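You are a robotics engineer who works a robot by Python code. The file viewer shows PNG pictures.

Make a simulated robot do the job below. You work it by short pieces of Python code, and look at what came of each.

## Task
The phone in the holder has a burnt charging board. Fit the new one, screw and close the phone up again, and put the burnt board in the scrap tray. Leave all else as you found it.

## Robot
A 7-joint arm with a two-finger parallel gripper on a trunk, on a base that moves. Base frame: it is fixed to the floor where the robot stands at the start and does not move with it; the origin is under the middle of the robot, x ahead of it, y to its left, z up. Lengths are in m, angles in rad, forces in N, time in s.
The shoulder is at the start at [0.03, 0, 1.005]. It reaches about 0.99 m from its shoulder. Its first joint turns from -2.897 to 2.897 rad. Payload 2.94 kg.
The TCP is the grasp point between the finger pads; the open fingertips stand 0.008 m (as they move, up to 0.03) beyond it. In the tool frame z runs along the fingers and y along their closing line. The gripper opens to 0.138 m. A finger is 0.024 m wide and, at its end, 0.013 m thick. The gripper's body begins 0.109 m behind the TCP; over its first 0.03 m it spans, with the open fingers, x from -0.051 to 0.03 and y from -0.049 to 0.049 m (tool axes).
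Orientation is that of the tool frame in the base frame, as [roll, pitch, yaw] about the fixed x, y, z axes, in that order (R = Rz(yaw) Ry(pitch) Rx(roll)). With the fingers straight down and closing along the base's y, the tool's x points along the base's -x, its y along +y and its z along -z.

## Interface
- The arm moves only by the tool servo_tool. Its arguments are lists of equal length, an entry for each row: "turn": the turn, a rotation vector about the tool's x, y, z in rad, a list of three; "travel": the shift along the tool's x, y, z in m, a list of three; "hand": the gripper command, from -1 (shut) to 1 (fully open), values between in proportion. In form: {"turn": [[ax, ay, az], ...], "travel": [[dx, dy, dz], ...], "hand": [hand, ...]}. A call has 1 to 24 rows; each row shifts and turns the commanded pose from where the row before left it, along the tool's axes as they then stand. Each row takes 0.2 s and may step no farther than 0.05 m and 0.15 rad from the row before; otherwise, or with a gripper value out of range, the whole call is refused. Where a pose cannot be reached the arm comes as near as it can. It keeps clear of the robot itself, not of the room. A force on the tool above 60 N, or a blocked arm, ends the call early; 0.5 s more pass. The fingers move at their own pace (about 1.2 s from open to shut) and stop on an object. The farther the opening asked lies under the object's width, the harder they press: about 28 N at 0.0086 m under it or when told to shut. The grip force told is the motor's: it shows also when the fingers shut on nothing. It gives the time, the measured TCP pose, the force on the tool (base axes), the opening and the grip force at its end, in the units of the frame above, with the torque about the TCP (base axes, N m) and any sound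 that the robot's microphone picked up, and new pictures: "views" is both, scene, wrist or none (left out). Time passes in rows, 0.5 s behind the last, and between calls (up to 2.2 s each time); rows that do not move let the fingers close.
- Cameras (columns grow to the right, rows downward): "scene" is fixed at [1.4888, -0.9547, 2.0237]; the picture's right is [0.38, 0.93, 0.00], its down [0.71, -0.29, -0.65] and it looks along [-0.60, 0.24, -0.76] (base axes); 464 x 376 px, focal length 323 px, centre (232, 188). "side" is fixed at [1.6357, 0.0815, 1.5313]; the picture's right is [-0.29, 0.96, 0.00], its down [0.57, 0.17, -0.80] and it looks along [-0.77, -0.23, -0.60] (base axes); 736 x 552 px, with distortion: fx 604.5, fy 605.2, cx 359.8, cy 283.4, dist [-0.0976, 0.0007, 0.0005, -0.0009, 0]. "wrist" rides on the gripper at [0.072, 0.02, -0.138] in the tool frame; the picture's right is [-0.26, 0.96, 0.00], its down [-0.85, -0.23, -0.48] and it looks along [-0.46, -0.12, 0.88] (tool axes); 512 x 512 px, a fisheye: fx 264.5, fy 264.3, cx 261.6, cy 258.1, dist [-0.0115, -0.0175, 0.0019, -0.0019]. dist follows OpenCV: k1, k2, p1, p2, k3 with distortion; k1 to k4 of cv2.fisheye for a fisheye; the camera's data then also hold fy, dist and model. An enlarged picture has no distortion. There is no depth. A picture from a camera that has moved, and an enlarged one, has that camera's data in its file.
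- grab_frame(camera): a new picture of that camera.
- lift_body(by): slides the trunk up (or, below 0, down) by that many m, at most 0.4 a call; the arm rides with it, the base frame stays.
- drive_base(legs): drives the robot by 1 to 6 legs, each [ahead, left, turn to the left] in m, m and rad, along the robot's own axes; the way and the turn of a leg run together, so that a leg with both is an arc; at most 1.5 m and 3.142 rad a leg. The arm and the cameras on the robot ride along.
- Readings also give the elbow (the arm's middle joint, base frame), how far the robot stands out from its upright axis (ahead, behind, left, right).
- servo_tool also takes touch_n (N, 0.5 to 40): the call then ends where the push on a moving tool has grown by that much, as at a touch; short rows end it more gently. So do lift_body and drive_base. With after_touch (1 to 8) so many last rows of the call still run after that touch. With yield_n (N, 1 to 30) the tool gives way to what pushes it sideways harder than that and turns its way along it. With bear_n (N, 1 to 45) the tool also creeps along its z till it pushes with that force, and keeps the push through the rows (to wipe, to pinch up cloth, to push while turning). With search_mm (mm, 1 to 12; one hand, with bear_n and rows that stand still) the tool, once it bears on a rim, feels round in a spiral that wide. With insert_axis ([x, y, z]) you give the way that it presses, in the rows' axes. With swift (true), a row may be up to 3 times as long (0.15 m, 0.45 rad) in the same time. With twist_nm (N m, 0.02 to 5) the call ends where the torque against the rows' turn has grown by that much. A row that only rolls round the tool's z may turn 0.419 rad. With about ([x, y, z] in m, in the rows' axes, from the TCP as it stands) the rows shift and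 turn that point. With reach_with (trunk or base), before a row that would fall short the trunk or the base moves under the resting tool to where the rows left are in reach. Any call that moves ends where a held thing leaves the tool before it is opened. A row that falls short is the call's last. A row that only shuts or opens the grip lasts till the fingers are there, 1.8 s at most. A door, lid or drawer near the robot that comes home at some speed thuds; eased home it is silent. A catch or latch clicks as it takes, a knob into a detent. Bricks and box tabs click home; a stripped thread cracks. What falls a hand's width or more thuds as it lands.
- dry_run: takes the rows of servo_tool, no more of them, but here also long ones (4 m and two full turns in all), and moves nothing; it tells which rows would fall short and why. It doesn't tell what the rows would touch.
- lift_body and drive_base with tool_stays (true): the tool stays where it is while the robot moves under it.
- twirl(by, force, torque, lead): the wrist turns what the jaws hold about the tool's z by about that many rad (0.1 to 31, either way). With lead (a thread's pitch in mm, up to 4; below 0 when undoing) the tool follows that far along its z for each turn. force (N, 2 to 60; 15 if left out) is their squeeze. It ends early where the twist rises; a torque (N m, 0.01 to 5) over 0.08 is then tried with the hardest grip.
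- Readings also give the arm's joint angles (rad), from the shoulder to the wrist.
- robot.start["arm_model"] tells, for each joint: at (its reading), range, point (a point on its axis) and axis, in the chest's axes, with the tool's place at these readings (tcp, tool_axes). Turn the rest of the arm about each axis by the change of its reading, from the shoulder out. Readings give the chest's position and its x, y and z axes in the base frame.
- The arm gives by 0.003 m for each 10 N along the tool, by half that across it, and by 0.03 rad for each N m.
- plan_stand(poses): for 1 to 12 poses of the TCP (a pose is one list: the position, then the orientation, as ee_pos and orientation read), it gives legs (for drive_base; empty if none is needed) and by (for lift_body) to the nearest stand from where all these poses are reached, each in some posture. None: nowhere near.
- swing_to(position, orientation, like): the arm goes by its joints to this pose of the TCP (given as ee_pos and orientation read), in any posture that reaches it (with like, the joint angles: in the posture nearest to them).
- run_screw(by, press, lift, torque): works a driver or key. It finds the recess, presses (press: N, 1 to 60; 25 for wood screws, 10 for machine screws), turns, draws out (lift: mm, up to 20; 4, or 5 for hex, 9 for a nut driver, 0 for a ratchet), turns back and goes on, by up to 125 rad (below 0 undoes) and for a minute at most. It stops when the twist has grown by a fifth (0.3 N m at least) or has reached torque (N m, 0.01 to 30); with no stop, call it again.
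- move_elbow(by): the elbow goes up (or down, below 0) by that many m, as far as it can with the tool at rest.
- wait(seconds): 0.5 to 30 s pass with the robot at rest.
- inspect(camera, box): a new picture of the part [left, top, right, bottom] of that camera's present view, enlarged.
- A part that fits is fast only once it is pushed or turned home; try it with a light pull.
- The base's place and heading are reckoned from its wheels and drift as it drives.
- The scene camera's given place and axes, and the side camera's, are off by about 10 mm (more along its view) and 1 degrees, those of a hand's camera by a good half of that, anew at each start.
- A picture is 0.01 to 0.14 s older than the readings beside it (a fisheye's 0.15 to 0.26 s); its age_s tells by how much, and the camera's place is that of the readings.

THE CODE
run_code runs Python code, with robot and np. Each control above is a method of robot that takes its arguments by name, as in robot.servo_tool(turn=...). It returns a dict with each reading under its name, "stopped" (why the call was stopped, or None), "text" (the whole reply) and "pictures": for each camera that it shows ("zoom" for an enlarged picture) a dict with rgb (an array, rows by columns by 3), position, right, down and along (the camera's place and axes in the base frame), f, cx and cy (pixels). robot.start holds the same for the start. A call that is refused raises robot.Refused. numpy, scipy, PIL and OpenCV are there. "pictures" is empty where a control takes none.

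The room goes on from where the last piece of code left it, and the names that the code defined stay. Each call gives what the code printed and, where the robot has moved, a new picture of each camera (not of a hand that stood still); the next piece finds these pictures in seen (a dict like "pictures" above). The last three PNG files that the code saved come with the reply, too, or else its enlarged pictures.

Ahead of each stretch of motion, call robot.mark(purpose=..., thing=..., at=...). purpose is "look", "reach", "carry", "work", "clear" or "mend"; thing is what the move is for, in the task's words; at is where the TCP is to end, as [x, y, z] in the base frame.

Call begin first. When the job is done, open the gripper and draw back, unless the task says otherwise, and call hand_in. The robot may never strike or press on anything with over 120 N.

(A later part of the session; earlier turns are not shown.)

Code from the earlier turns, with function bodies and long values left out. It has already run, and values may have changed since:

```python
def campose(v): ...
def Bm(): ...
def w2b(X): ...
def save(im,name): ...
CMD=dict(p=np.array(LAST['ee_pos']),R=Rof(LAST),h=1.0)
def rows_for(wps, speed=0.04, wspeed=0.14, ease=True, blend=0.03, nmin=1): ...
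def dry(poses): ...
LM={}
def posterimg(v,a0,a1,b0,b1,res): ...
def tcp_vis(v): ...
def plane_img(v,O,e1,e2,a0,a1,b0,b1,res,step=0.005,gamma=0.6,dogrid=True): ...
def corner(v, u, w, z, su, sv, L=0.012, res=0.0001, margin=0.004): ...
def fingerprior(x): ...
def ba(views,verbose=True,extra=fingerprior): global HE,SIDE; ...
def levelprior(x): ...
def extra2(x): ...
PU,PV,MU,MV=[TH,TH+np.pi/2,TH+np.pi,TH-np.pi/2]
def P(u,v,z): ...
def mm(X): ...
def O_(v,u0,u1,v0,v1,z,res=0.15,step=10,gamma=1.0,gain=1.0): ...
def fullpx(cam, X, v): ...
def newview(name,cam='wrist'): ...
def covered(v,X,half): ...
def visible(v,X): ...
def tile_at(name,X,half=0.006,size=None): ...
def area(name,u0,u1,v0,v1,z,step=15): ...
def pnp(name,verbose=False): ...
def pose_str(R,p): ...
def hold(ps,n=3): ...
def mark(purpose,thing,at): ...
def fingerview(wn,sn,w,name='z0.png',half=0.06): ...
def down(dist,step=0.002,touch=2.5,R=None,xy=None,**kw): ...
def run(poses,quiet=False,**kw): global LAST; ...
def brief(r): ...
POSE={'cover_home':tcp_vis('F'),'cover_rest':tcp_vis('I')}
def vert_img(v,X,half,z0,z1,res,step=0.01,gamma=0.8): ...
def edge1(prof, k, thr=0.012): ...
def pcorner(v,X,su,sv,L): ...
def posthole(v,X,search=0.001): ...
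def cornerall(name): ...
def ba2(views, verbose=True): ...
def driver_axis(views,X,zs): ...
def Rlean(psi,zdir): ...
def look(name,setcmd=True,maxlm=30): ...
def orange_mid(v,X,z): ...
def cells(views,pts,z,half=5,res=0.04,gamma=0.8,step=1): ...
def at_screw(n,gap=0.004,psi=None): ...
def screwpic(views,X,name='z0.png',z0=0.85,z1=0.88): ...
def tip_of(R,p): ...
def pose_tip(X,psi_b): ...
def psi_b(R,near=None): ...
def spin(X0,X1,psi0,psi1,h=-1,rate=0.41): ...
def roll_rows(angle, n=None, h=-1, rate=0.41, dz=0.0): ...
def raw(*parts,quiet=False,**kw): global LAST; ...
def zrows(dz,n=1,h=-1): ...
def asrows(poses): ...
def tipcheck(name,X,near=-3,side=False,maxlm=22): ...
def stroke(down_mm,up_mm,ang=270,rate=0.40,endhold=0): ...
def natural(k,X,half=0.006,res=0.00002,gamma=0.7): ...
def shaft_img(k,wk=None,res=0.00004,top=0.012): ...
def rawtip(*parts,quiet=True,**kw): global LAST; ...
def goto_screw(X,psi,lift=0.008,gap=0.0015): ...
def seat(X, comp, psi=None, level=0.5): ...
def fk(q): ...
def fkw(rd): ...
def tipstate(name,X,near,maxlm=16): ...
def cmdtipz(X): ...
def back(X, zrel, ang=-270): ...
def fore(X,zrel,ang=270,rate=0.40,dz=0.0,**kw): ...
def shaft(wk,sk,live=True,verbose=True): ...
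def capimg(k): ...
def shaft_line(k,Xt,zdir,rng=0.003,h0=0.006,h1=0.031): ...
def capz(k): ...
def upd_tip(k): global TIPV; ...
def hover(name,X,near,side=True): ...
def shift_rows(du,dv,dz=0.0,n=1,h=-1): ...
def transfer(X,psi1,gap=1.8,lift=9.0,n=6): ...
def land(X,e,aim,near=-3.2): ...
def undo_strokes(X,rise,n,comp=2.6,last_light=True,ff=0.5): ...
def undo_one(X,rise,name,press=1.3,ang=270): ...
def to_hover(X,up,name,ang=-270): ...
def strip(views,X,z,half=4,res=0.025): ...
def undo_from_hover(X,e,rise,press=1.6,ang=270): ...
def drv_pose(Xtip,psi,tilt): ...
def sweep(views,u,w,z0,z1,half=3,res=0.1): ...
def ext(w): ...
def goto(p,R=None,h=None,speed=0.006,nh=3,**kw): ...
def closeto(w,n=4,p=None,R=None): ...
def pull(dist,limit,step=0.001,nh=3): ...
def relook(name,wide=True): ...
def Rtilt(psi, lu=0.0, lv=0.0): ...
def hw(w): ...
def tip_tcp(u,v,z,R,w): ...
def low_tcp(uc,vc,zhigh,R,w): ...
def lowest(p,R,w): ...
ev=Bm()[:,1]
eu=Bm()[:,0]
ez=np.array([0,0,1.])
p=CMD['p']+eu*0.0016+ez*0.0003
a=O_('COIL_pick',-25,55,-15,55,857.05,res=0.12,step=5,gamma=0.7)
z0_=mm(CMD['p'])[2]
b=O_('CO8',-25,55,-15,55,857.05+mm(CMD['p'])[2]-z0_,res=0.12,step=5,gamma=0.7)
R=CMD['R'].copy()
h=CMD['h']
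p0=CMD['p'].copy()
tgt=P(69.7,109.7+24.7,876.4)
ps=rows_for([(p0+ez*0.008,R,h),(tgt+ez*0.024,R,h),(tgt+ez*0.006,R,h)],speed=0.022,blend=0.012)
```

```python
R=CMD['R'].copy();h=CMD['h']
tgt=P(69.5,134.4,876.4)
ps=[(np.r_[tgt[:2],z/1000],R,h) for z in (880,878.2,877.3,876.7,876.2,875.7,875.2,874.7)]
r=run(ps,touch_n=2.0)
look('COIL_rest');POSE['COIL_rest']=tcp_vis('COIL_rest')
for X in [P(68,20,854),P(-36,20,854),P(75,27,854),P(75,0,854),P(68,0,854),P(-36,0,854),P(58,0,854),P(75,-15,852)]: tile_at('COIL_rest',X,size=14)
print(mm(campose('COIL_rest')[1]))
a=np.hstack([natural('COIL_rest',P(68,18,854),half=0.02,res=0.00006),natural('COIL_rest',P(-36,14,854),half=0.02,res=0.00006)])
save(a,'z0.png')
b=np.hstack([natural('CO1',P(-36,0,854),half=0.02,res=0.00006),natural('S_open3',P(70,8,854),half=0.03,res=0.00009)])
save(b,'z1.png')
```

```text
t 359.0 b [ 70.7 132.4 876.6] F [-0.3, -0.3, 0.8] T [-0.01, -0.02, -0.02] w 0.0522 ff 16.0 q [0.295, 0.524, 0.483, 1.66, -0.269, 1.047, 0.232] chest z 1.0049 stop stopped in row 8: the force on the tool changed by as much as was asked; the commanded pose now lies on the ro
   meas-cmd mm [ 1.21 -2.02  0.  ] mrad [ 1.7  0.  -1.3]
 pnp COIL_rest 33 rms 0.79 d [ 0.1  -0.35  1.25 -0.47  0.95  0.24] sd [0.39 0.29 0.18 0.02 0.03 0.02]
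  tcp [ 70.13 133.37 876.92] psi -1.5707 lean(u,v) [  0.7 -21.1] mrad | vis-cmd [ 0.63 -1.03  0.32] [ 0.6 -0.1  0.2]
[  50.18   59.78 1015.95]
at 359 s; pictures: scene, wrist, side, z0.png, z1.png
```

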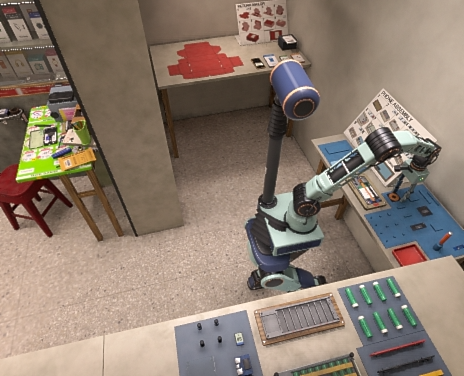

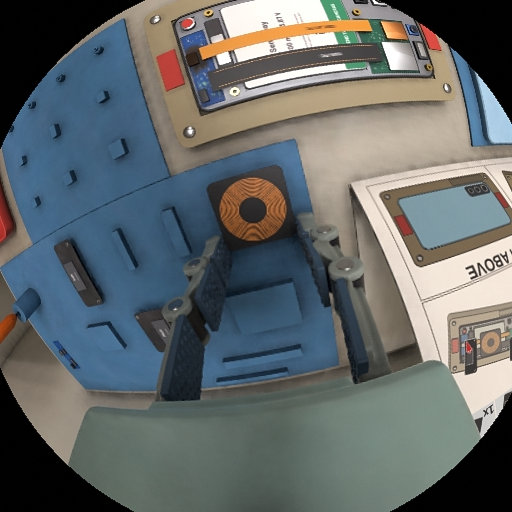

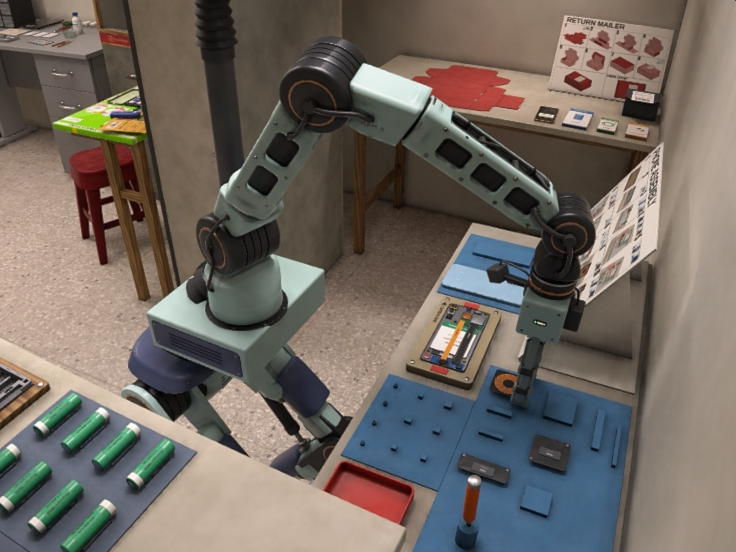

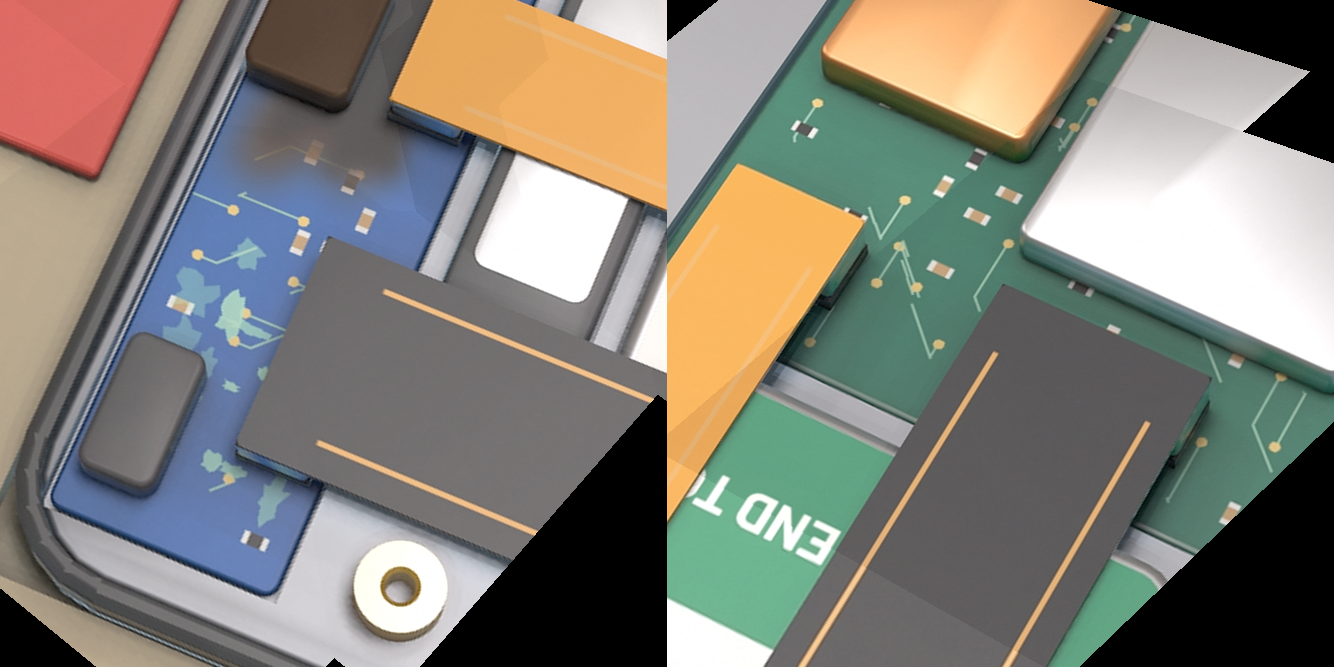

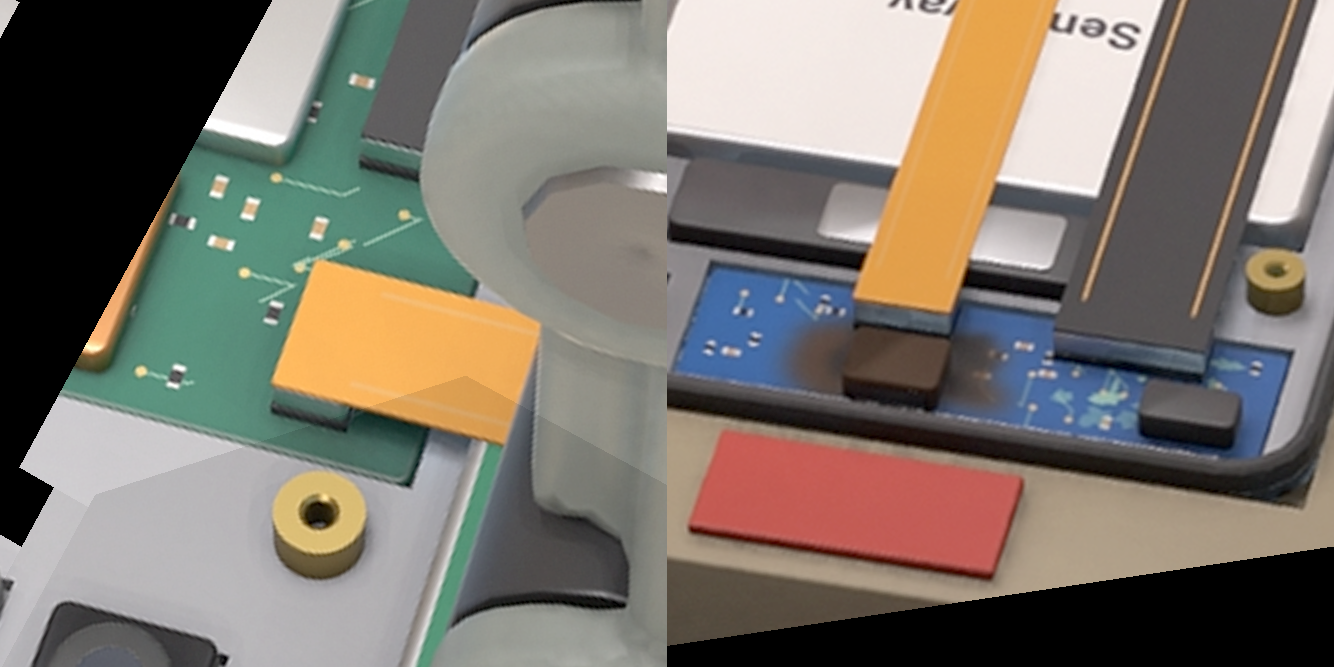

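```python
V3=['CO6','CO9','S_open3']
for nm,(u,v,h,vs) in dict(board1=(71,-15,3,V3),board2=(76,15,2.5,V3),usb=(77,4.3,1.5,V3),usb2=(76.5,0,4,V3),blk=(76.5,27,4,V3),spk=(58.5,-11,2,V3),spk2=(58.5,10.5,2,V3),mainb=(-36,8,2.5,['CO6','CO9','CO1']),shieldG=(-43.5,13,2,['CO6','CO9','CO1']),shieldC=(-48,8,2,['CO6','CO9','CO1']),cabW=(65,20,5.5,V3),txtW=(-3,20,3,['CO9','S_open3']),txtN=(-5,-1,3,['CO9','S_open3']),bat=(20,-13,3,V3),boss=(-33,-12.8,1.5,['CO6','CO9','CO1']),motor=(72.5,-28,3.2,V3)).items():
    print(nm,sweep(vs,u,v,849,858,half=h),[sweep([a,b],u,v,849,858,half=h) for a,b in [(vs[0],vs[1]),(vs[0],vs[-1])]])
ims=[O_(k,48,90,-36,40,z,res=0.08,step=2,gamma=0.7) for k,z in [('CO6',855),('CO9',855),('S_open3',855)]]
save(np.hstack(ims),'z0.png')
ims=[O_(k,48,90,-36,40,z,res=0.08,step=2,gamma=0.7) for k,z in [('CO6',851.7),('CO9',851.7),('S_open3',851.7)]]
save(np.hstack(ims),'z1.png')
```

```text
board1 (852.1, 0.9) [(852.0, 0.99), (852.2, 0.89)]
board2 (852.2, 0.93) [(852.3, 0.97), (852.2, 0.9)]
usb (852.9, 0.48) [(853.0, 0.51), (852.5, 0.46)]
usb2 (849.1, 0.32) [(857.1, 0.61), (854.9, 0.63)]
blk (850.2, 0.24) [(853.0, 0.55), (855.5, 0.59)]
spk (855.3, 0.95) [(855.2, 0.98), (855.7, 0.92)]
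spk2 (855.4, 0.98) [(855.3, 1.0), (855.6, 0.97)]
mainb (852.5, 0.74) [(852.1, 0.99), (852.7, 0.77)]
shieldG (854.2, 0.96) [(854.1, 0.97), (854.3, 0.97)]
shieldC (851.9, 0.67) [(851.9, 0.73), (849.0, 0.67)]
cabW (856.1, 0.84) [(856.0, 0.94), (856.3, 0.93)]
txtW (855.9, 0.91) [(855.9, 0.91), (855.9, 0.91)]
txtN (855.9, 0.91) [(855.9, 0.91), (855.9, 0.91)]
bat (855.5, 0.96) [(855.5, 1.0), (855.5, 0.95)]
boss (855.9, 0.47) [(856.0, 0.35), (855.6, 0.71)]
motor (855.2, 0.42) [(855.2, 0.92), (849.9, 0.41)]
at 359 s; pictures: z0.png, z1.png
```

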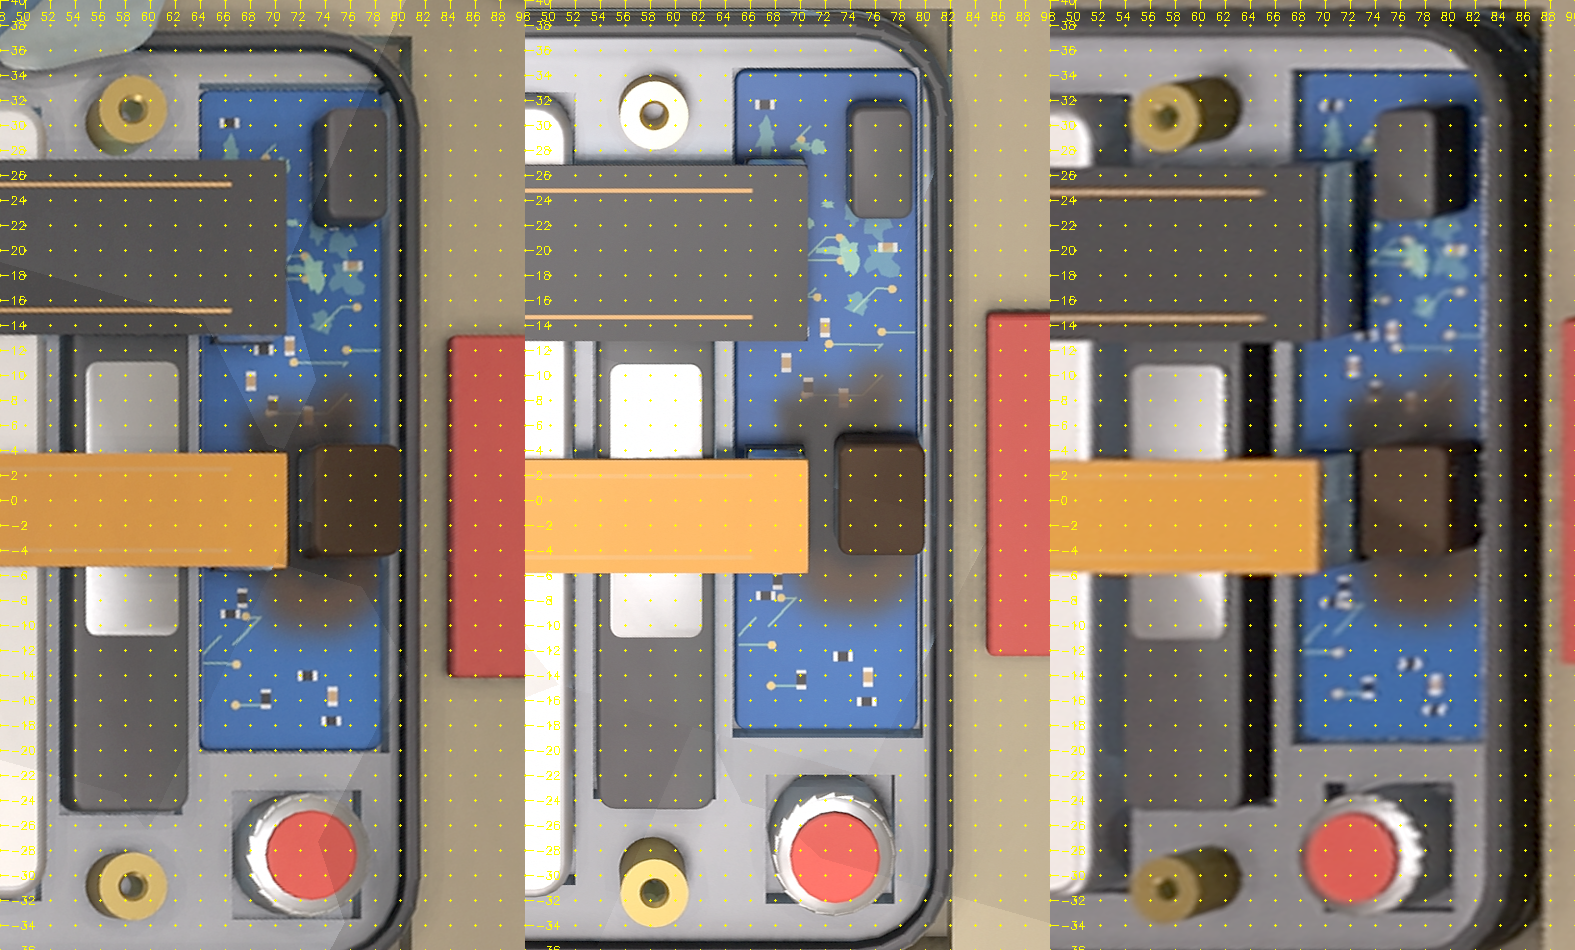

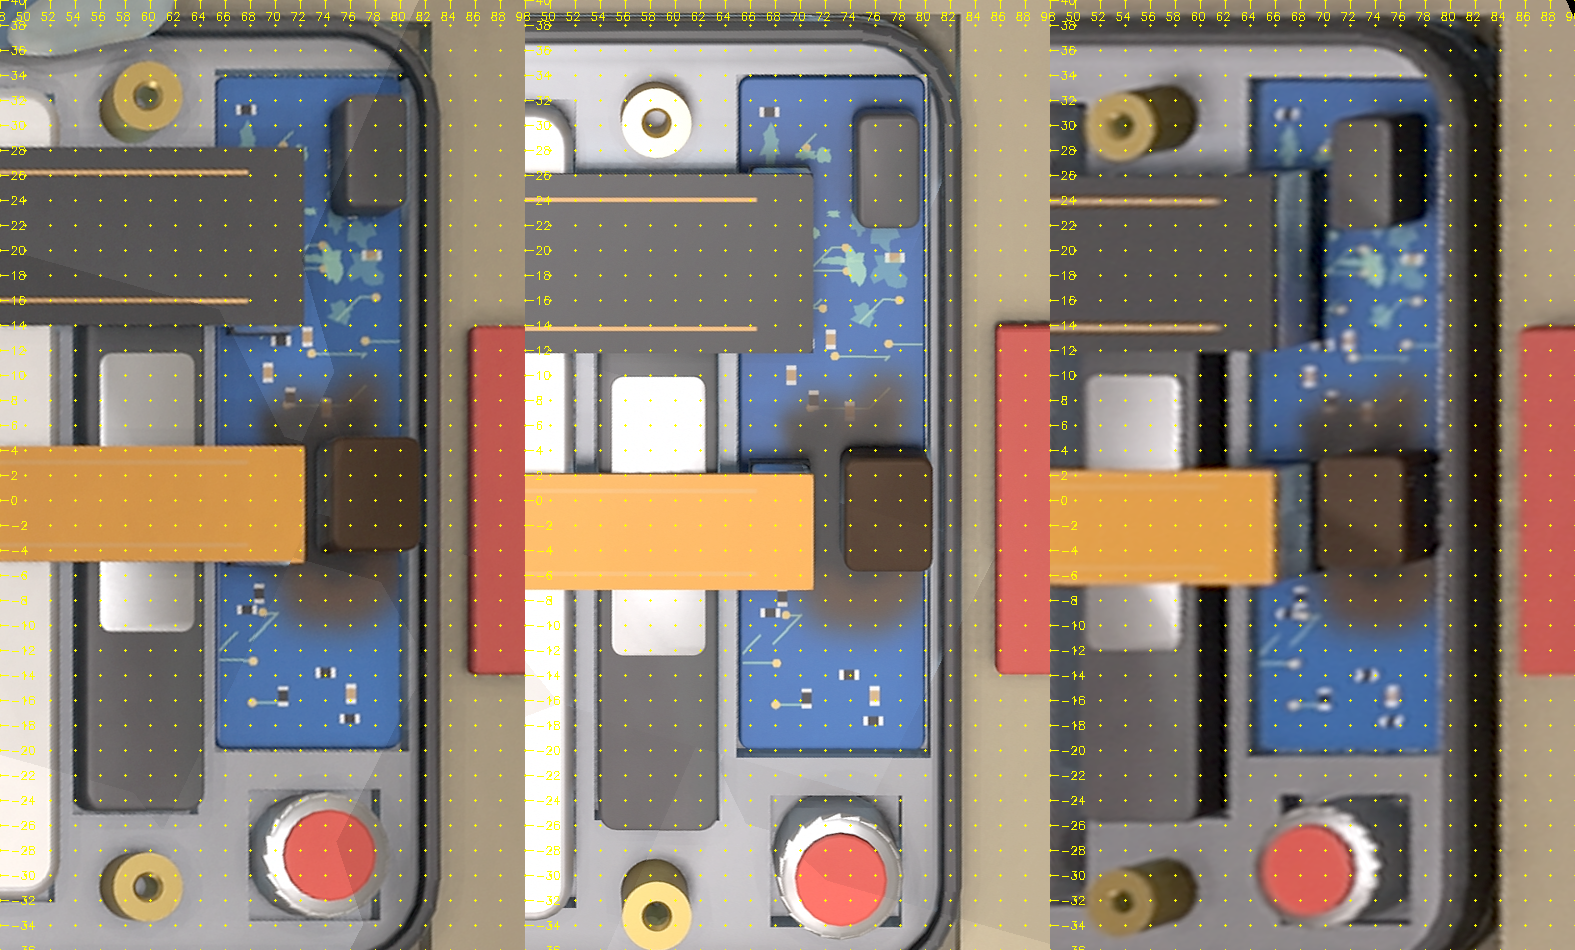

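```python
def Eof(w): return ext(w)+np.interp(w,[10,26,50],[1.15,1.15,0.8])
def finger_pts(w,side):
    d=np.r_[0,0.1,0.3,np.arange(0.6,12.7,0.4),12.85,13]
    hy=np.where(d<3.2,3.2-np.sqrt(np.maximum(0,3.2**2-(3.2-d)**2)),np.where(d>7.7,5.3-np.sqrt(np.maximum(0,5.3**2-(d-7.7)**2)),0))
    x=np.r_[-12.2,-12.1,-11.9,np.arange(-11.6,11.7,0.4),11.9,12.1,12.2]
    hx=np.where(abs(x)>9.2,3-np.sqrt(np.maximum(0,9-(abs(x)-9.2)**2)),0)
    X,D=np.meshgrid(x,d);H=np.maximum(np.hypot(*np.meshgrid(hx,hy)),0.75*(hx[None]+hy[:,None]))
    pts=[np.c_[X.ravel(),D.ravel(),H.ravel()]]
    edge=(abs(X)>12.15)|(D<0.05)|(D>12.95)
    for k in np.arange(0.5,8,0.5): pts.append(np.c_[X[edge],D[edge],H[edge]+k])
    q=np.vstack(pts);return np.c_[q[:,0],side*(w/2+q[:,1]),Eof(w)-q[:,2]]
BOX=dict(bat=(-25.5,51.2,-31.2,31.2,855.5),wide=(-38,70.6,13,26.8,855.95),narrow=(-38,70.6,-5.5,3.5,855.95),
 shG=(-66,-42.5,12.2,33,854.2),shC=(-66,-47.5,-5.5,9.5,854.2),mb=(-68,-27,-7.5,34,852.1),sb=(65,79.8,-19.6,33.9,852.1),
 sW1=(-38.1,-33.2,12.8,27,853.3),sN1=(-38.1,-33.2,-5.7,3.7,853.3),sW2=(65.6,70.5,12.8,27,853.3),sN2=(65.6,70.5,-5.7,3.7,853.3),
 usb=(73.3,80,-4.4,4.5,855.1),blk=(74.2,79,22.6,31.3,855.1),spk=(53.8,63.3,-24.6,24.6,855.3),mot=(68.1,77.5,-33.1,-23.7,855.2),
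 M1=(-35.8,-30.2,-15.6,-10,856.2),S1=(55.4,61,28.2,33.8,856.2),S2=(55.4,61,-33.6,-28,856.2),cam3=(-45.8,-36.3,-31.7,-21.9,856.5),
 rimP=(-82,82.5,35.8,37.6,852.7),rimM=(-82,82.5,-37.6,-35.8,852.7),rimE=(80.3,82.3,-37,37,852.7),tab=(85.5,98,-13.5,13.5,851.7),frame=(-81,81,-36,36,851.9))
def clear(p,R,w,skip=(),boxes=None,top=4):
    Rb=Bm().T@R;pb=w2b(p)*1000;out=[]
    for side in(-1,1):
        Q=pb+finger_pts(w,side)@Rb.T;res=[]
        for n,b in (boxes or BOX).items():
            if n in skip: continue
            e=np.c_[np.maximum(b[0]-Q[:,0],Q[:,0]-b[1]),np.maximum(b[2]-Q[:,1],Q[:,1]-b[3]),Q[:,2]-b[4]]
            sd=np.linalg.norm(np.maximum(e,0),axis=1)+np.minimum(e.max(1),0);res.append((round(float(sd.min()),2),n))
        j=Q[:,2].argmin();out.append((np.round(Q[j],1).tolist(),sorted(res)[:top]))
    for o in out: print('   low',o[0],o[1])
    return out
def tcp_for_low(u,v,z,R,w,side):
    Rb=Bm().T@R;Q=finger_pts(w,side)@Rb.T;j=Q[:,2].argmin();return P(*(np.array([u,v,z])-Q[j]))
print('check MAIN grip');clear(*tcp_vis('MA10')[::-1],56.1)
print('check coil grip');clear(*tcp_vis('COIL_pick')[::-1],52.2)
Rq=Rtilt(MV,-0.07,-0.33)
for dv in(0,0.6,7):
    pq=tcp_for_low(-31,9.7+dv,853.95,Rq,12,-1);print(mm(pq));clear(pq,Rq,12)
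```

```text
check MAIN grip
   low [-32.5, -26.3, 853.8] [(0.44, 'bat'), (0.54, 'cam3'), (1.86, 'frame'), (2.94, 'M1')]
   low [-32.7, 40.6, 853.8] [(1.96, 'rimP'), (3.59, 'frame'), (4.96, 'mb'), (7.09, 'bat')]
check coil grip
   low [43.2, 53.3, 853.3] [(0.95, 'rimP'), (0.99, 'bat'), (1.78, 'frame'), (3.12, 'S1')]
   low [-19.8, 53.4, 853.3] [(0.89, 'rimP'), (1.01, 'bat'), (1.72, 'frame'), (4.42, 'mb')]
[-43.14  10.92 890.05]
   low [-31.0, 9.7, 854.0] [(0.0, 'narrow'), (0.64, 'wide'), (1.55, 'bat'), (1.85, 'mb')]
   low [-54.1, 10.0, 855.5] [(1.34, 'shC'), (1.99, 'shG'), (3.44, 'mb'), (3.64, 'frame')]
[-43.14  11.52 890.05]
   low [-31.0, 10.3, 854.0] [(0.08, 'wide'), (0.13, 'narrow'), (1.55, 'bat'), (1.67, 'sW1')]
   low [-54.1, 10.6, 855.5] [(1.43, 'shC'), (1.7, 'shG'), (3.44, 'mb'), (3.64, 'frame')]
[-43.14  17.92 890.05]
   low [-31.0, 16.7, 854.0] [(-2.0, 'wide'), (0.8, 'sW1'), (1.55, 'bat'), (1.85, 'mb')]
   low [-54.1, 17.0, 855.5] [(1.34, 'shG'), (3.44, 'mb'), (3.47, 'shC'), (3.64, 'frame')]
at 359 s; pictures: none, as the robot has not moved
```

```python
Rq=Rtilt(MV,-0.07,-0.40)
pq=tcp_for_low(-31.3,9.6,854.0,Rq,12,-1);print(mm(pq));clear(pq,Rq,12)
p0=CMD['p'].copy();R0=CMD['R'].copy()
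mark('clear','charging coil',p0+ez*0.015)
r=run([(p0,R0,hw(60))]*2,quiet=True)
hov=pq+ez*0.007
ps=rows_for([(p0+ez*0.012,R0,hw(60)),(p0+ez*0.034-ev*0.015,R0,hw(52)),(hov+ez*0.015,Rq,hw(12)),(hov,Rq,hw(12))],speed=0.025,blend=0.012)
print(len(ps),[round(lowest(p,R,(h+1)*69),1) for p,R,h in ps]);print([mm(p)[:2].round().tolist() for p,R,h in ps]);dry(ps)
mark('reach','wide cable',pq)
r=run(hold(ps,2))
look('CW1')
area('CW1',-60,85,-20,35,856,step=10)
save(O_('CW1',-70,10,-30,45,855.95,res=0.08,step=5,gamma=0.7),'z0.png')
clear(CMD['p']-ez*0.007,CMD['R'],12)
```

```text
[-43.43  13.31 889.93]
   low [-31.3, 9.6, 854.0] [(0.37, 'narrow'), (0.54, 'wide'), (1.76, 'bat'), (1.9, 'mb')]
   low [-54.4, 9.9, 855.6] [(1.41, 'shC'), (1.93, 'shG'), (3.47, 'mb'), (3.67, 'frame')]
10 [np.float64(854.4), np.float64(872.6), np.float64(875.0), np.float64(874.4), np.float64(874.1), np.float64(874.1), np.float64(874.6), np.float64(875.3), np.float64(868.0), np.float64(860.7)]
[[70.0, 133.0], [69.0, 119.0], [54.0, 103.0], [36.0, 86.0], [18.0, 70.0], [-0.0, 53.0], [-18.0, 36.0], [-36.0, 20.0], [-43.0, 13.0], [-43.0, 13.0]]
every row is in reach
t 362.2 b [-43.2  15.2 895.3] F [0.3, 0.5, -0.4] T [0.0, -0.03, 0.0] w 0.0124 ff 0.0 q [0.159, 0.522, 0.555, 1.695, -0.073, 1.353, 0.368] chest z 1.0049 stop 
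    mean force : [0.02, 0.23, 0.09]
   meas-cmd mm [ 0.26  1.86 -1.63] mrad [0.6 0.6 0.4]
 pnp CW1 27 rms 1.16 d [-0.42 -1.06  1.88 -0.9   1.72 -0.37] sd [0.68 0.34 0.19 0.03 0.05 0.04]
  tcp [-44.15  16.54 894.91] psi -1.5539 lean(u,v) [ -66.8 -388.6] mrad | vis-cmd [-0.72  3.24 -2.02] [ 0.7 -0.5  2.1]
   low [-32.0, 12.9, 852.0] [(-2.41, 'wide'), (-1.0, 'sW1'), (-0.12, 'narrow'), (-0.11, 'mb')]
   low [-55.1, 13.2, 853.5] [(-0.65, 'shG'), (0.6, 'shC'), (1.45, 'mb'), (1.65, 'frame')]
at 362 s; pictures: scene, wrist, side, z0.png
```

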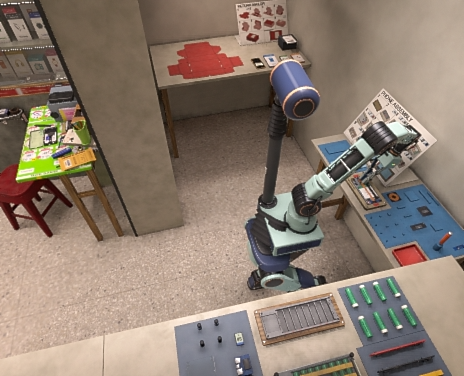

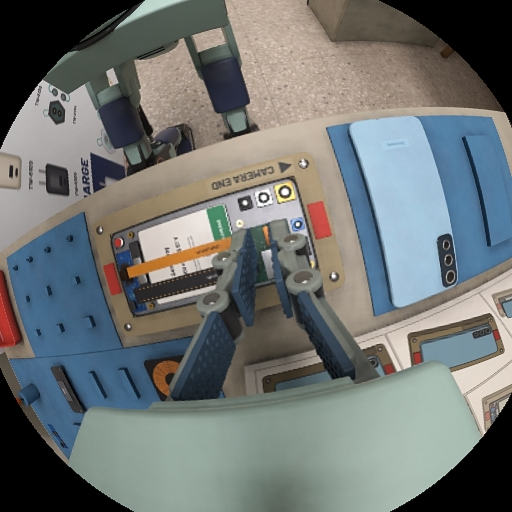

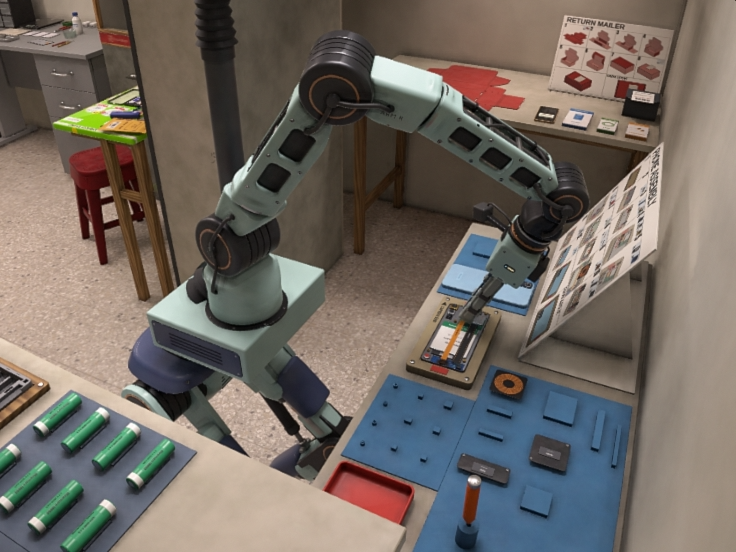

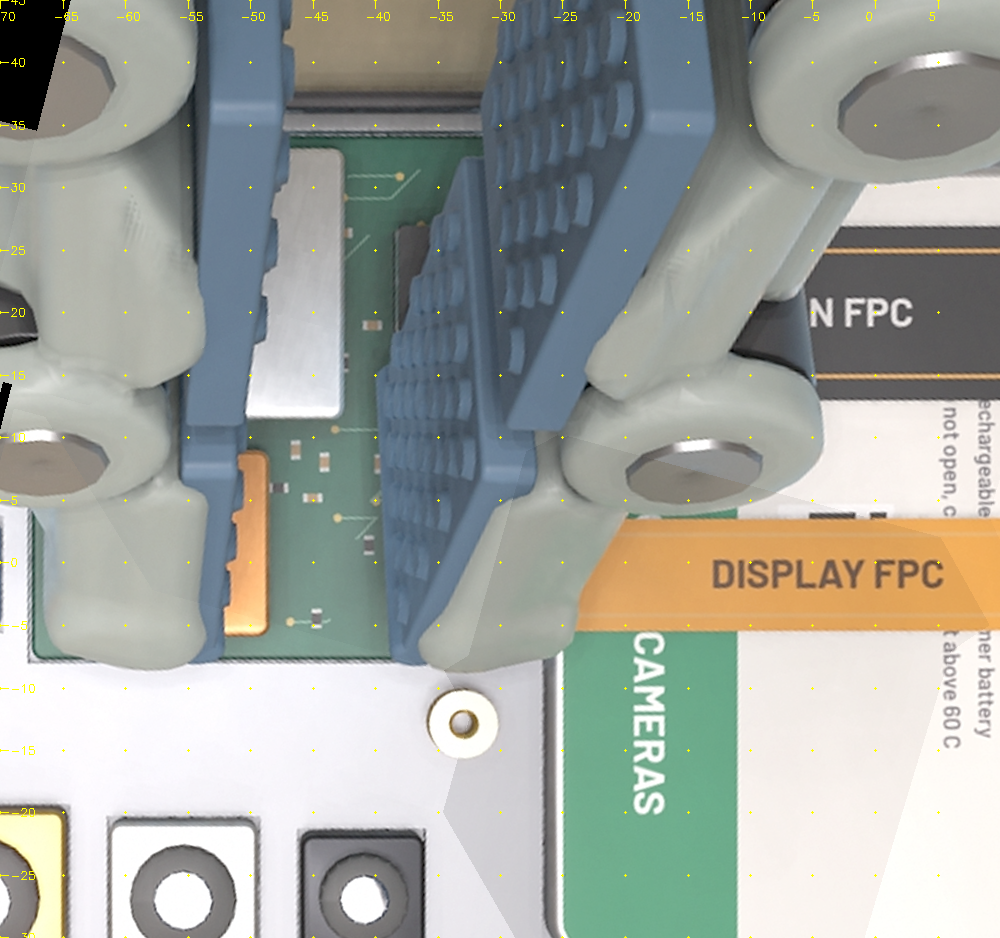

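```python
R=CMD['R'].copy();h=CMD['h']
pq=tcp_for_low(-31.3,9.5,854.0,R,12.4,-1);print(mm(pq))
ps=[(pq+ez*d/1000,R,h) for d in (4.5,3.2,2.3,2.3,2.3)]
r=run(ps,touch_n=3)
look('CW2');clear(CMD['p'],CMD['R'],12.4)
save(natural('CW2',P(-36,5,856),half=0.02,res=0.00006),'z0.png')
```

```text
[-43.65  13.18 889.98]
t 363.4 b [-43.7  10.7 892.7] F [-0.1, 0.3, 0.1] T [0.0, 0.01, -0.01] w 0.0124 ff 0.0 q [0.162, 0.517, 0.555, 1.712, -0.072, 1.34, 0.367] chest z 1.0049 stop 
    mean force : [-0.02, -0.02, -0.19]
   meas-cmd mm [-0.07 -2.44  0.42] mrad [-0.   1.1 -1.8]
 pnp CW2 33 rms 1.03 d [ 0.63 -1.1   1.62  0.81  2.81 -0.36] sd [0.61 0.28 0.18 0.03 0.04 0.04]
  tcp [-43.12  13.2  892.52] psi -1.5539 lean(u,v) [ -67.6 -387.5] mrad | vis-cmd [0.54 0.03 0.23] [ 1.2  0.7 -0.3]
   low [-30.8, 9.6, 856.5] [(1.96, 'wide'), (2.67, 'narrow'), (2.94, 'bat'), (4.16, 'sW1')]
   low [-54.3, 9.8, 858.1] [(3.94, 'shC'), (4.31, 'shG'), (6.03, 'mb'), (6.23, 'frame')]
at 363 s; pictures: scene, wrist, side, z0.png
```

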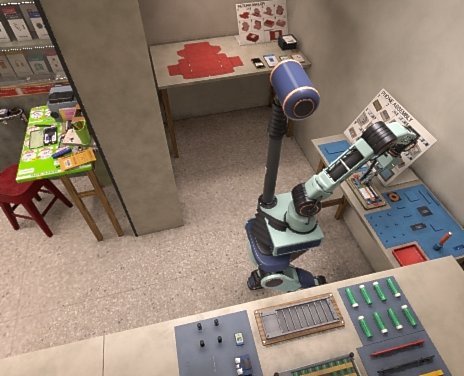

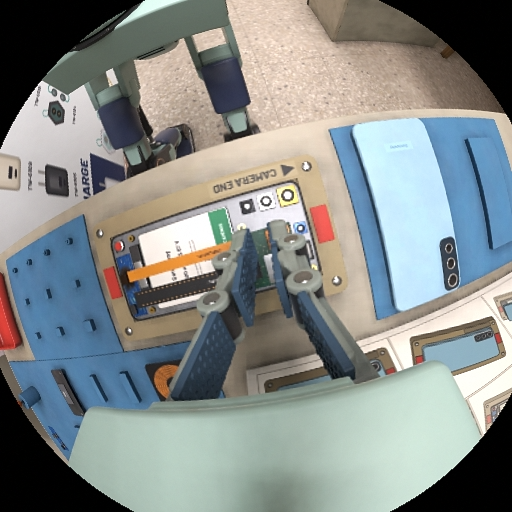

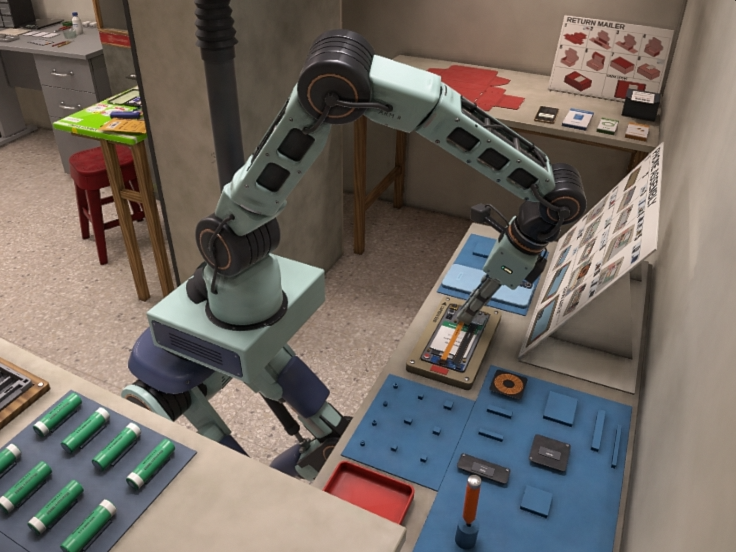

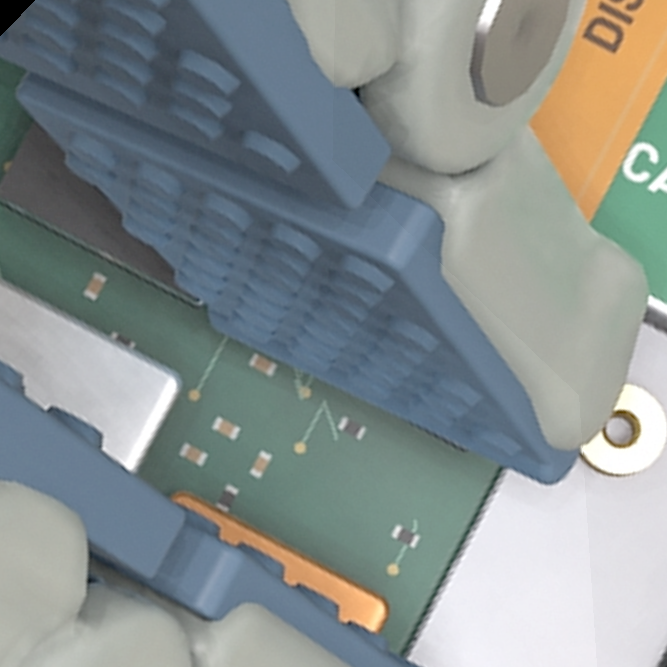

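```python
R=CMD['R'].copy();h=CMD['h'];p0=CMD['p'].copy()
q=p0-ez*0.0025-eu*0.0003
r=run([(p0+(q-p0)*f,R,h) for f in (0.5,0.85,1,1,1)],touch_n=4)
look('CW3',setcmd=False);clear(*tcp_vis('CW3')[::-1],12.4)
if not r['stopped'] and abs(r['mean force'][2])<3.5:
    mark('work','wide cable',q+ev*0.007)
    r=run([(q+ev*d/1000+ez*0.0004*d/7.5,R,h) for d in (1,2.5,4,5.5,6.7,7.5,7.5,7.5)],touch_n=15)
    look('CW4',setcmd=False);clear(*tcp_vis('CW4')[::-1],12.4)
    area('CW4',-60,85,-20,35,856,step=10)
    save(O_('CW4',-60,85,-20,45,855.95,res=0.1,step=5,gamma=0.7),'z0.png')
```

```text
t 364.6 b [-43.9  10.8 890.6] F [0.2, -0.7, 0.5] T [-0.02, 0.0, -0.01] w 0.0124 ff 0.1 q [0.161, 0.52, 0.555, 1.714, -0.072, 1.335, 0.367] chest z 1.0049 stop 
    mean force : [-0.65, 0.25, -0.13]
   meas-cmd mm [-0.52 -2.39  0.58] mrad [-1.2  0.4 -1.5]
 pnp CW3 33 rms 1.11 d [ 0.29 -1.11  1.63  0.85  2.2  -0.09] sd [0.62 0.29 0.18 0.03 0.04 0.04]
  tcp [-43.15  13.07 890.42] psi -1.5540 lean(u,v) [ -67.4 -387.3] mrad | vis-cmd [ 0.27 -0.13  0.4 ] [ 0.2 -0.2 -0. ]
   low [-30.8, 9.4, 854.4] [(0.69, 'narrow'), (0.85, 'wide'), (1.62, 'bat'), (2.33, 'mb')]
   low [-54.4, 9.7, 856.0] [(1.84, 'shC'), (2.43, 'shG'), (3.93, 'mb'), (4.13, 'frame')]
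t 366.4 b [-42.6  14.9 891.2] F [-1.4, -5.9, 0.1] T [-0.19, 0.04, -0.08] w 0.0124 ff 0.4 q [0.154, 0.539, 0.55, 1.686, -0.075, 1.356, 0.368] chest z 1.0054 stop 
    mean force : [-0.98, -6.05, -0.16]
   meas-cmd mm [ 0.78 -5.75  0.78] mrad [-11.2  -0.7  -3.1]
 pnp CW4 27 rms 1.05 d [ 1.38 -0.57  2.09  0.46  2.61 -0.13] sd [0.68 0.34 0.19 0.03 0.04 0.04]
  tcp [-43.05  17.7  890.88] psi -1.5553 lean(u,v) [ -67.4 -396.9] mrad | vis-cmd [ 0.37 -3.    0.46] [-10.3  -0.6  -1.2]
   low [-30.7, 13.7, 854.9] [(-0.99, 'wide'), (1.78, 'bat'), (1.79, 'sW1'), (2.83, 'mb')]
   low [-54.2, 14.0, 856.5] [(2.32, 'shG'), (3.69, 'shC'), (4.42, 'mb'), (4.62, 'frame')]
at 366 s; pictures: scene, wrist, side, z0.png
```

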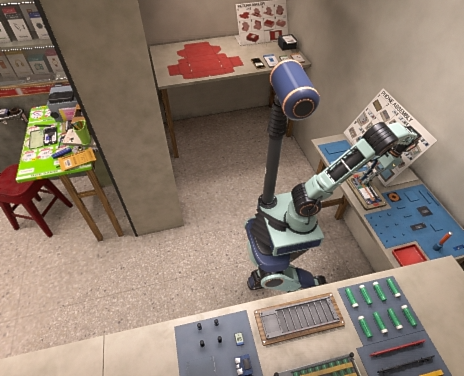

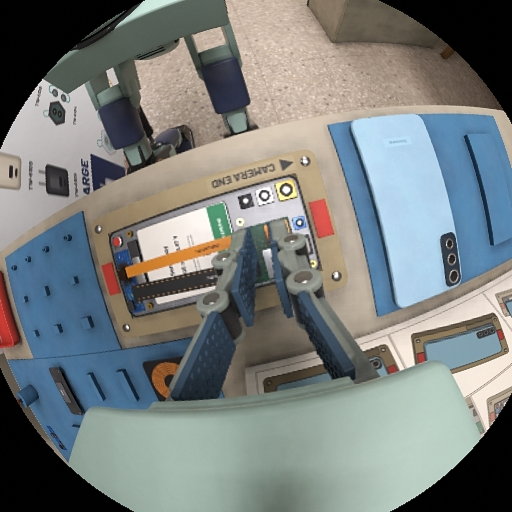

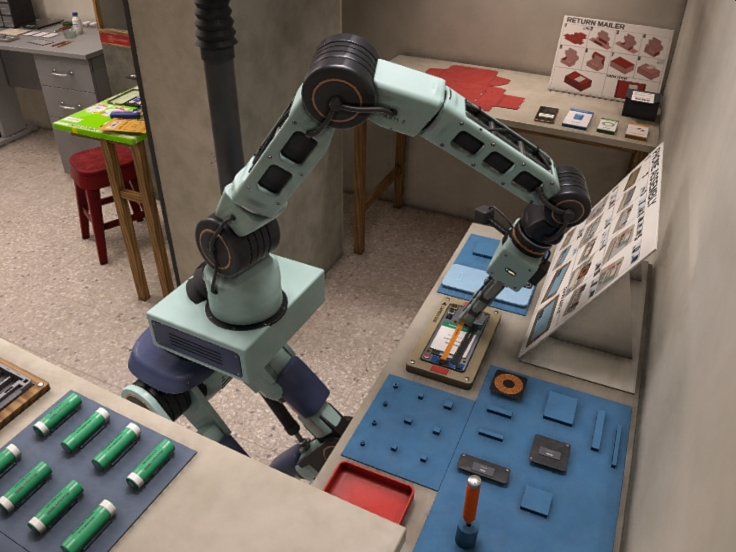

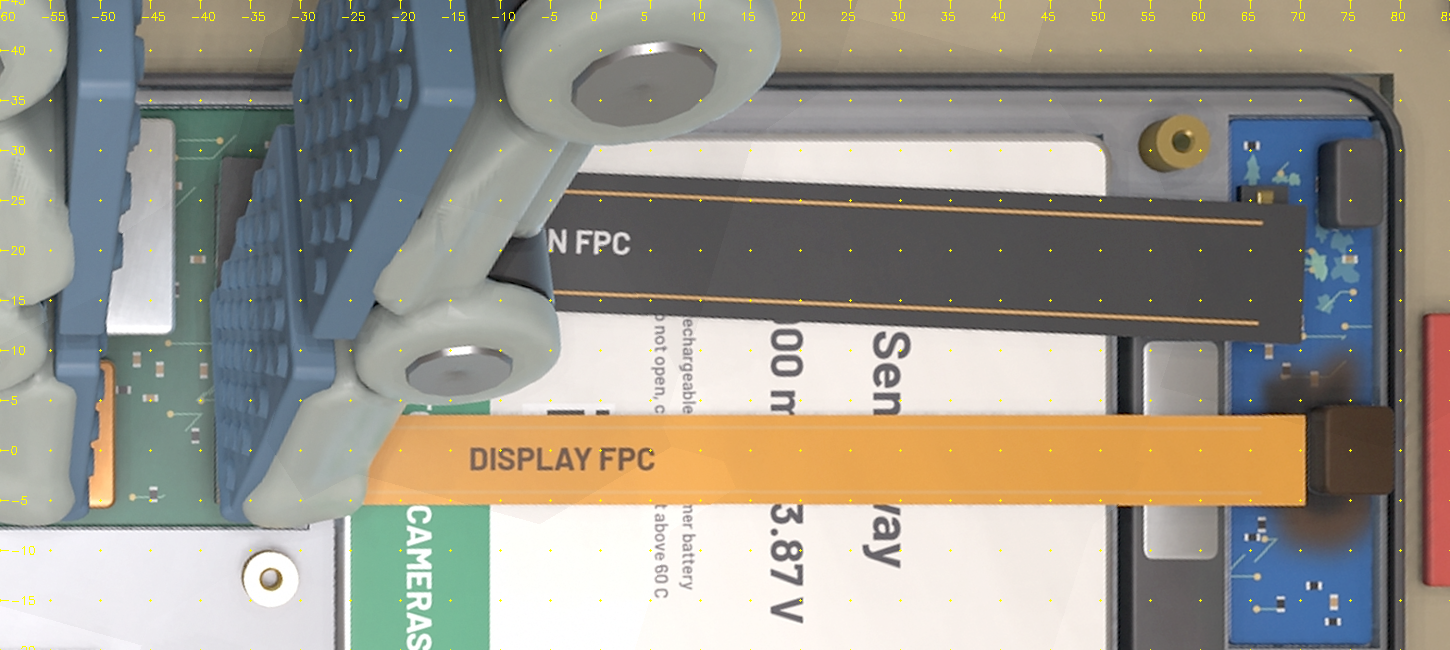

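```python
R=CMD['R'].copy();h=CMD['h'];q=CMD['p'].copy()
r=run([(q+ev*d/1000-ez*0.0006*min(1,d/2),R,h) for d in (1,2,3,4,4,4)],touch_n=8)
look('CW5',setcmd=False);clear(*tcp_vis('CW5')[::-1],12.4)
area('CW5',-60,85,-20,40,856,step=10)
save(O_('CW5',-60,85,-20,45,855.95,res=0.1,step=5,gamma=0.7),'z0.png')
```

```text
t 367.8 b [-43.   16.8 890.5] F [-3.1, -9.7, 1.4] T [-0.3, 0.05, -0.13] w 0.0124 ff 0.2 q [0.152, 0.55, 0.546, 1.672, -0.077, 1.367, 0.368] chest z 1.0054 stop 
    mean force : [-2.39, -10.7, 1.07]
   meas-cmd mm [ 0.4  -7.89  0.68] mrad [-16.2   0.1  -4.5]
 pnp CW5 28 rms 1.10 d [ 0.42 -0.37  3.75  0.08  2.4   0.33] sd [0.69 0.33 0.19 0.03 0.04 0.04]
  tcp [-43.09  19.7  890.9 ] psi -1.5556 lean(u,v) [ -68.1 -402. ] mrad | vis-cmd [ 0.32 -5.    1.09] [-15.9  -0.2  -1.8]
   low [-30.8, 15.5, 855.0] [(-0.98, 'wide'), (1.83, 'sW1'), (1.84, 'bat'), (2.87, 'mb')]
   low [-54.3, 15.8, 856.6] [(2.37, 'shG'), (4.47, 'mb'), (4.49, 'shC'), (4.67, 'frame')]
at 368 s; pictures: scene, wrist, side, z0.png
```

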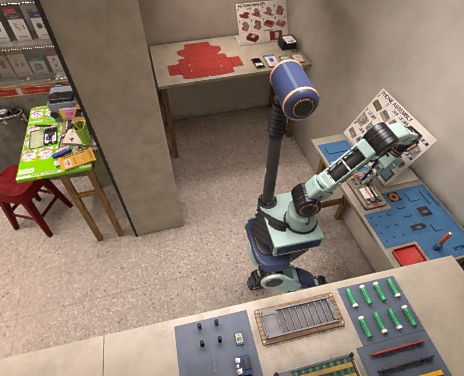

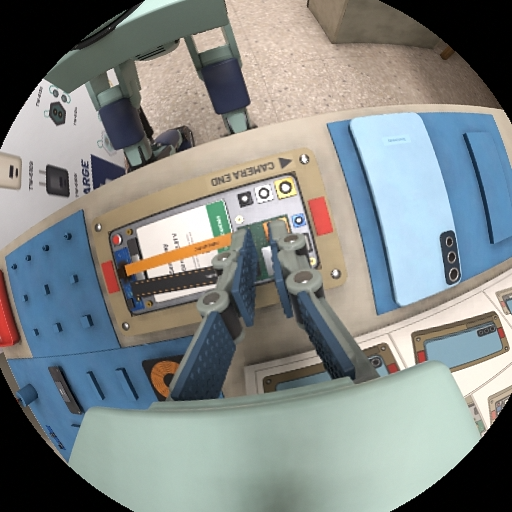

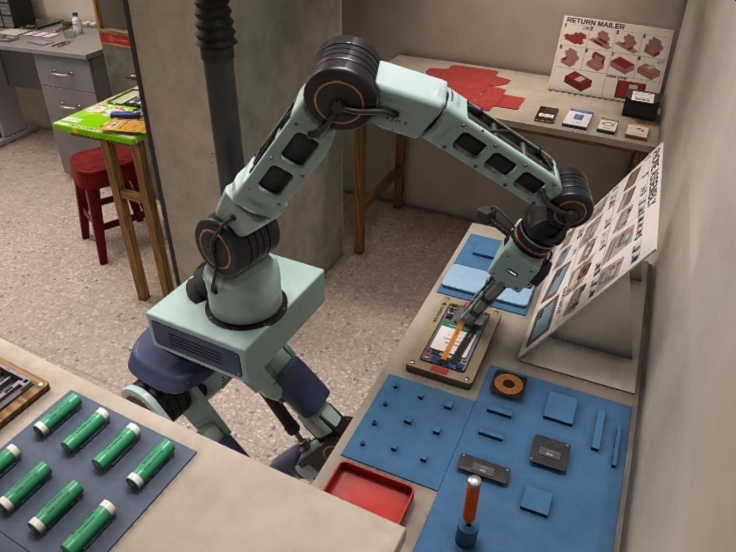

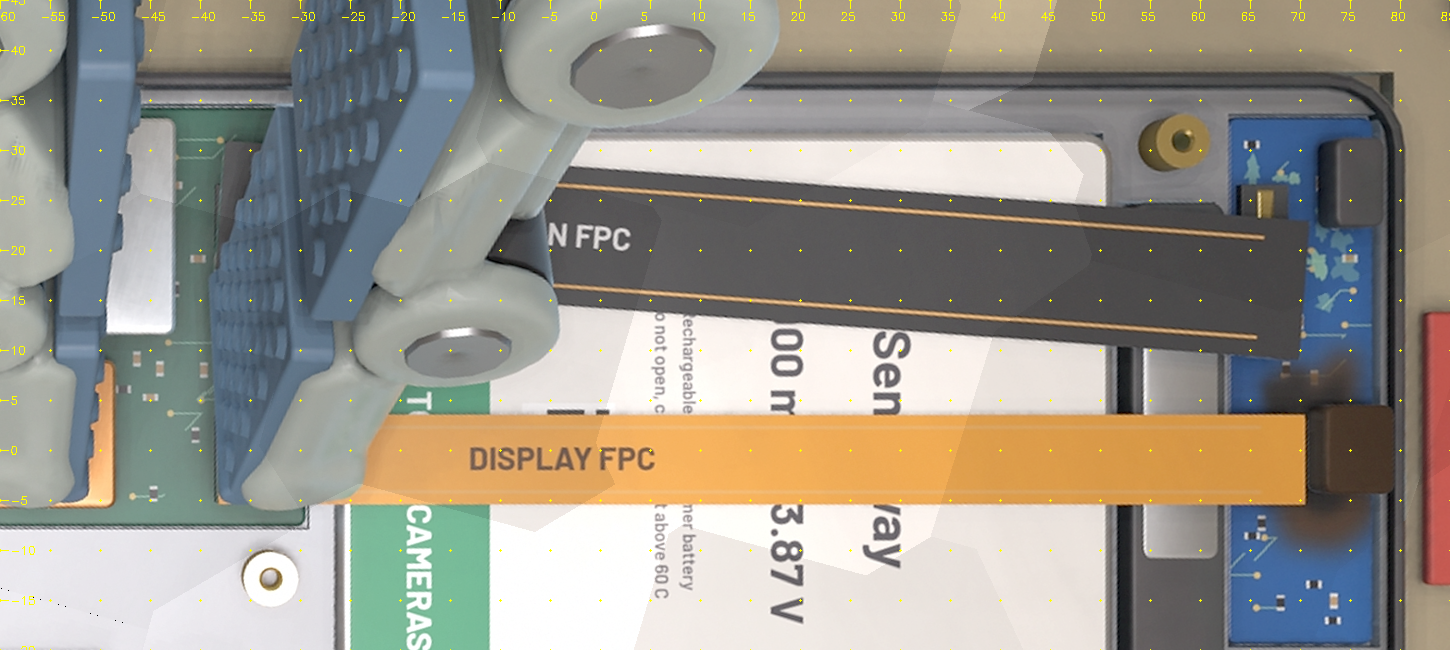

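```python
R=CMD['R'].copy();h=CMD['h'];q=CMD['p'].copy()
r=run([(q+ev*d/1000,R,h) for d in (1,2,2.8,3.5,3.5,3.5)],touch_n=7)
look('CW6',setcmd=False);clear(*tcp_vis('CW6')[::-1],12.4)
area('CW6',-60,85,-20,45,856,step=10)
save(O_('CW6',-60,85,-20,50,855.95,res=0.1,step=5,gamma=0.7),'z0.png')
```

```text
t 369.2 b [-43.   17.3 892.8] F [-2.0, -13.1, 1.6] T [-0.42, 0.09, -0.15] w 0.0124 ff 0.2 q [0.148, 0.557, 0.545, 1.662, -0.077, 1.374, 0.368] chest z 1.0052 stop 
    mean force : [-2.35, -13.24, 1.68]
   meas-cmd mm [  0.42 -10.88   2.98] mrad [-19.2   0.1  -6.5]
 pnp CW6 27 rms 1.16 d [-0.83 -0.53  3.49 -0.08  3.03 -1.2 ] sd [0.69 0.35 0.19 0.03 0.05 0.04]
  tcp [-43.13  20.97 891.  ] psi -1.5562 lean(u,v) [ -68.5 -406.5] mrad | vis-cmd [ 0.28 -7.23  1.19] [-20.9  -0.1  -2.5]
   low [-30.8, 16.5, 855.1] [(-0.86, 'wide'), (1.94, 'bat'), (1.95, 'sW1'), (2.99, 'mb')]
   low [-54.4, 16.9, 856.7] [(2.49, 'shG'), (4.59, 'mb'), (4.79, 'frame'), (5.07, 'shC')]
at 369 s; pictures: scene, wrist, side, z0.png
```

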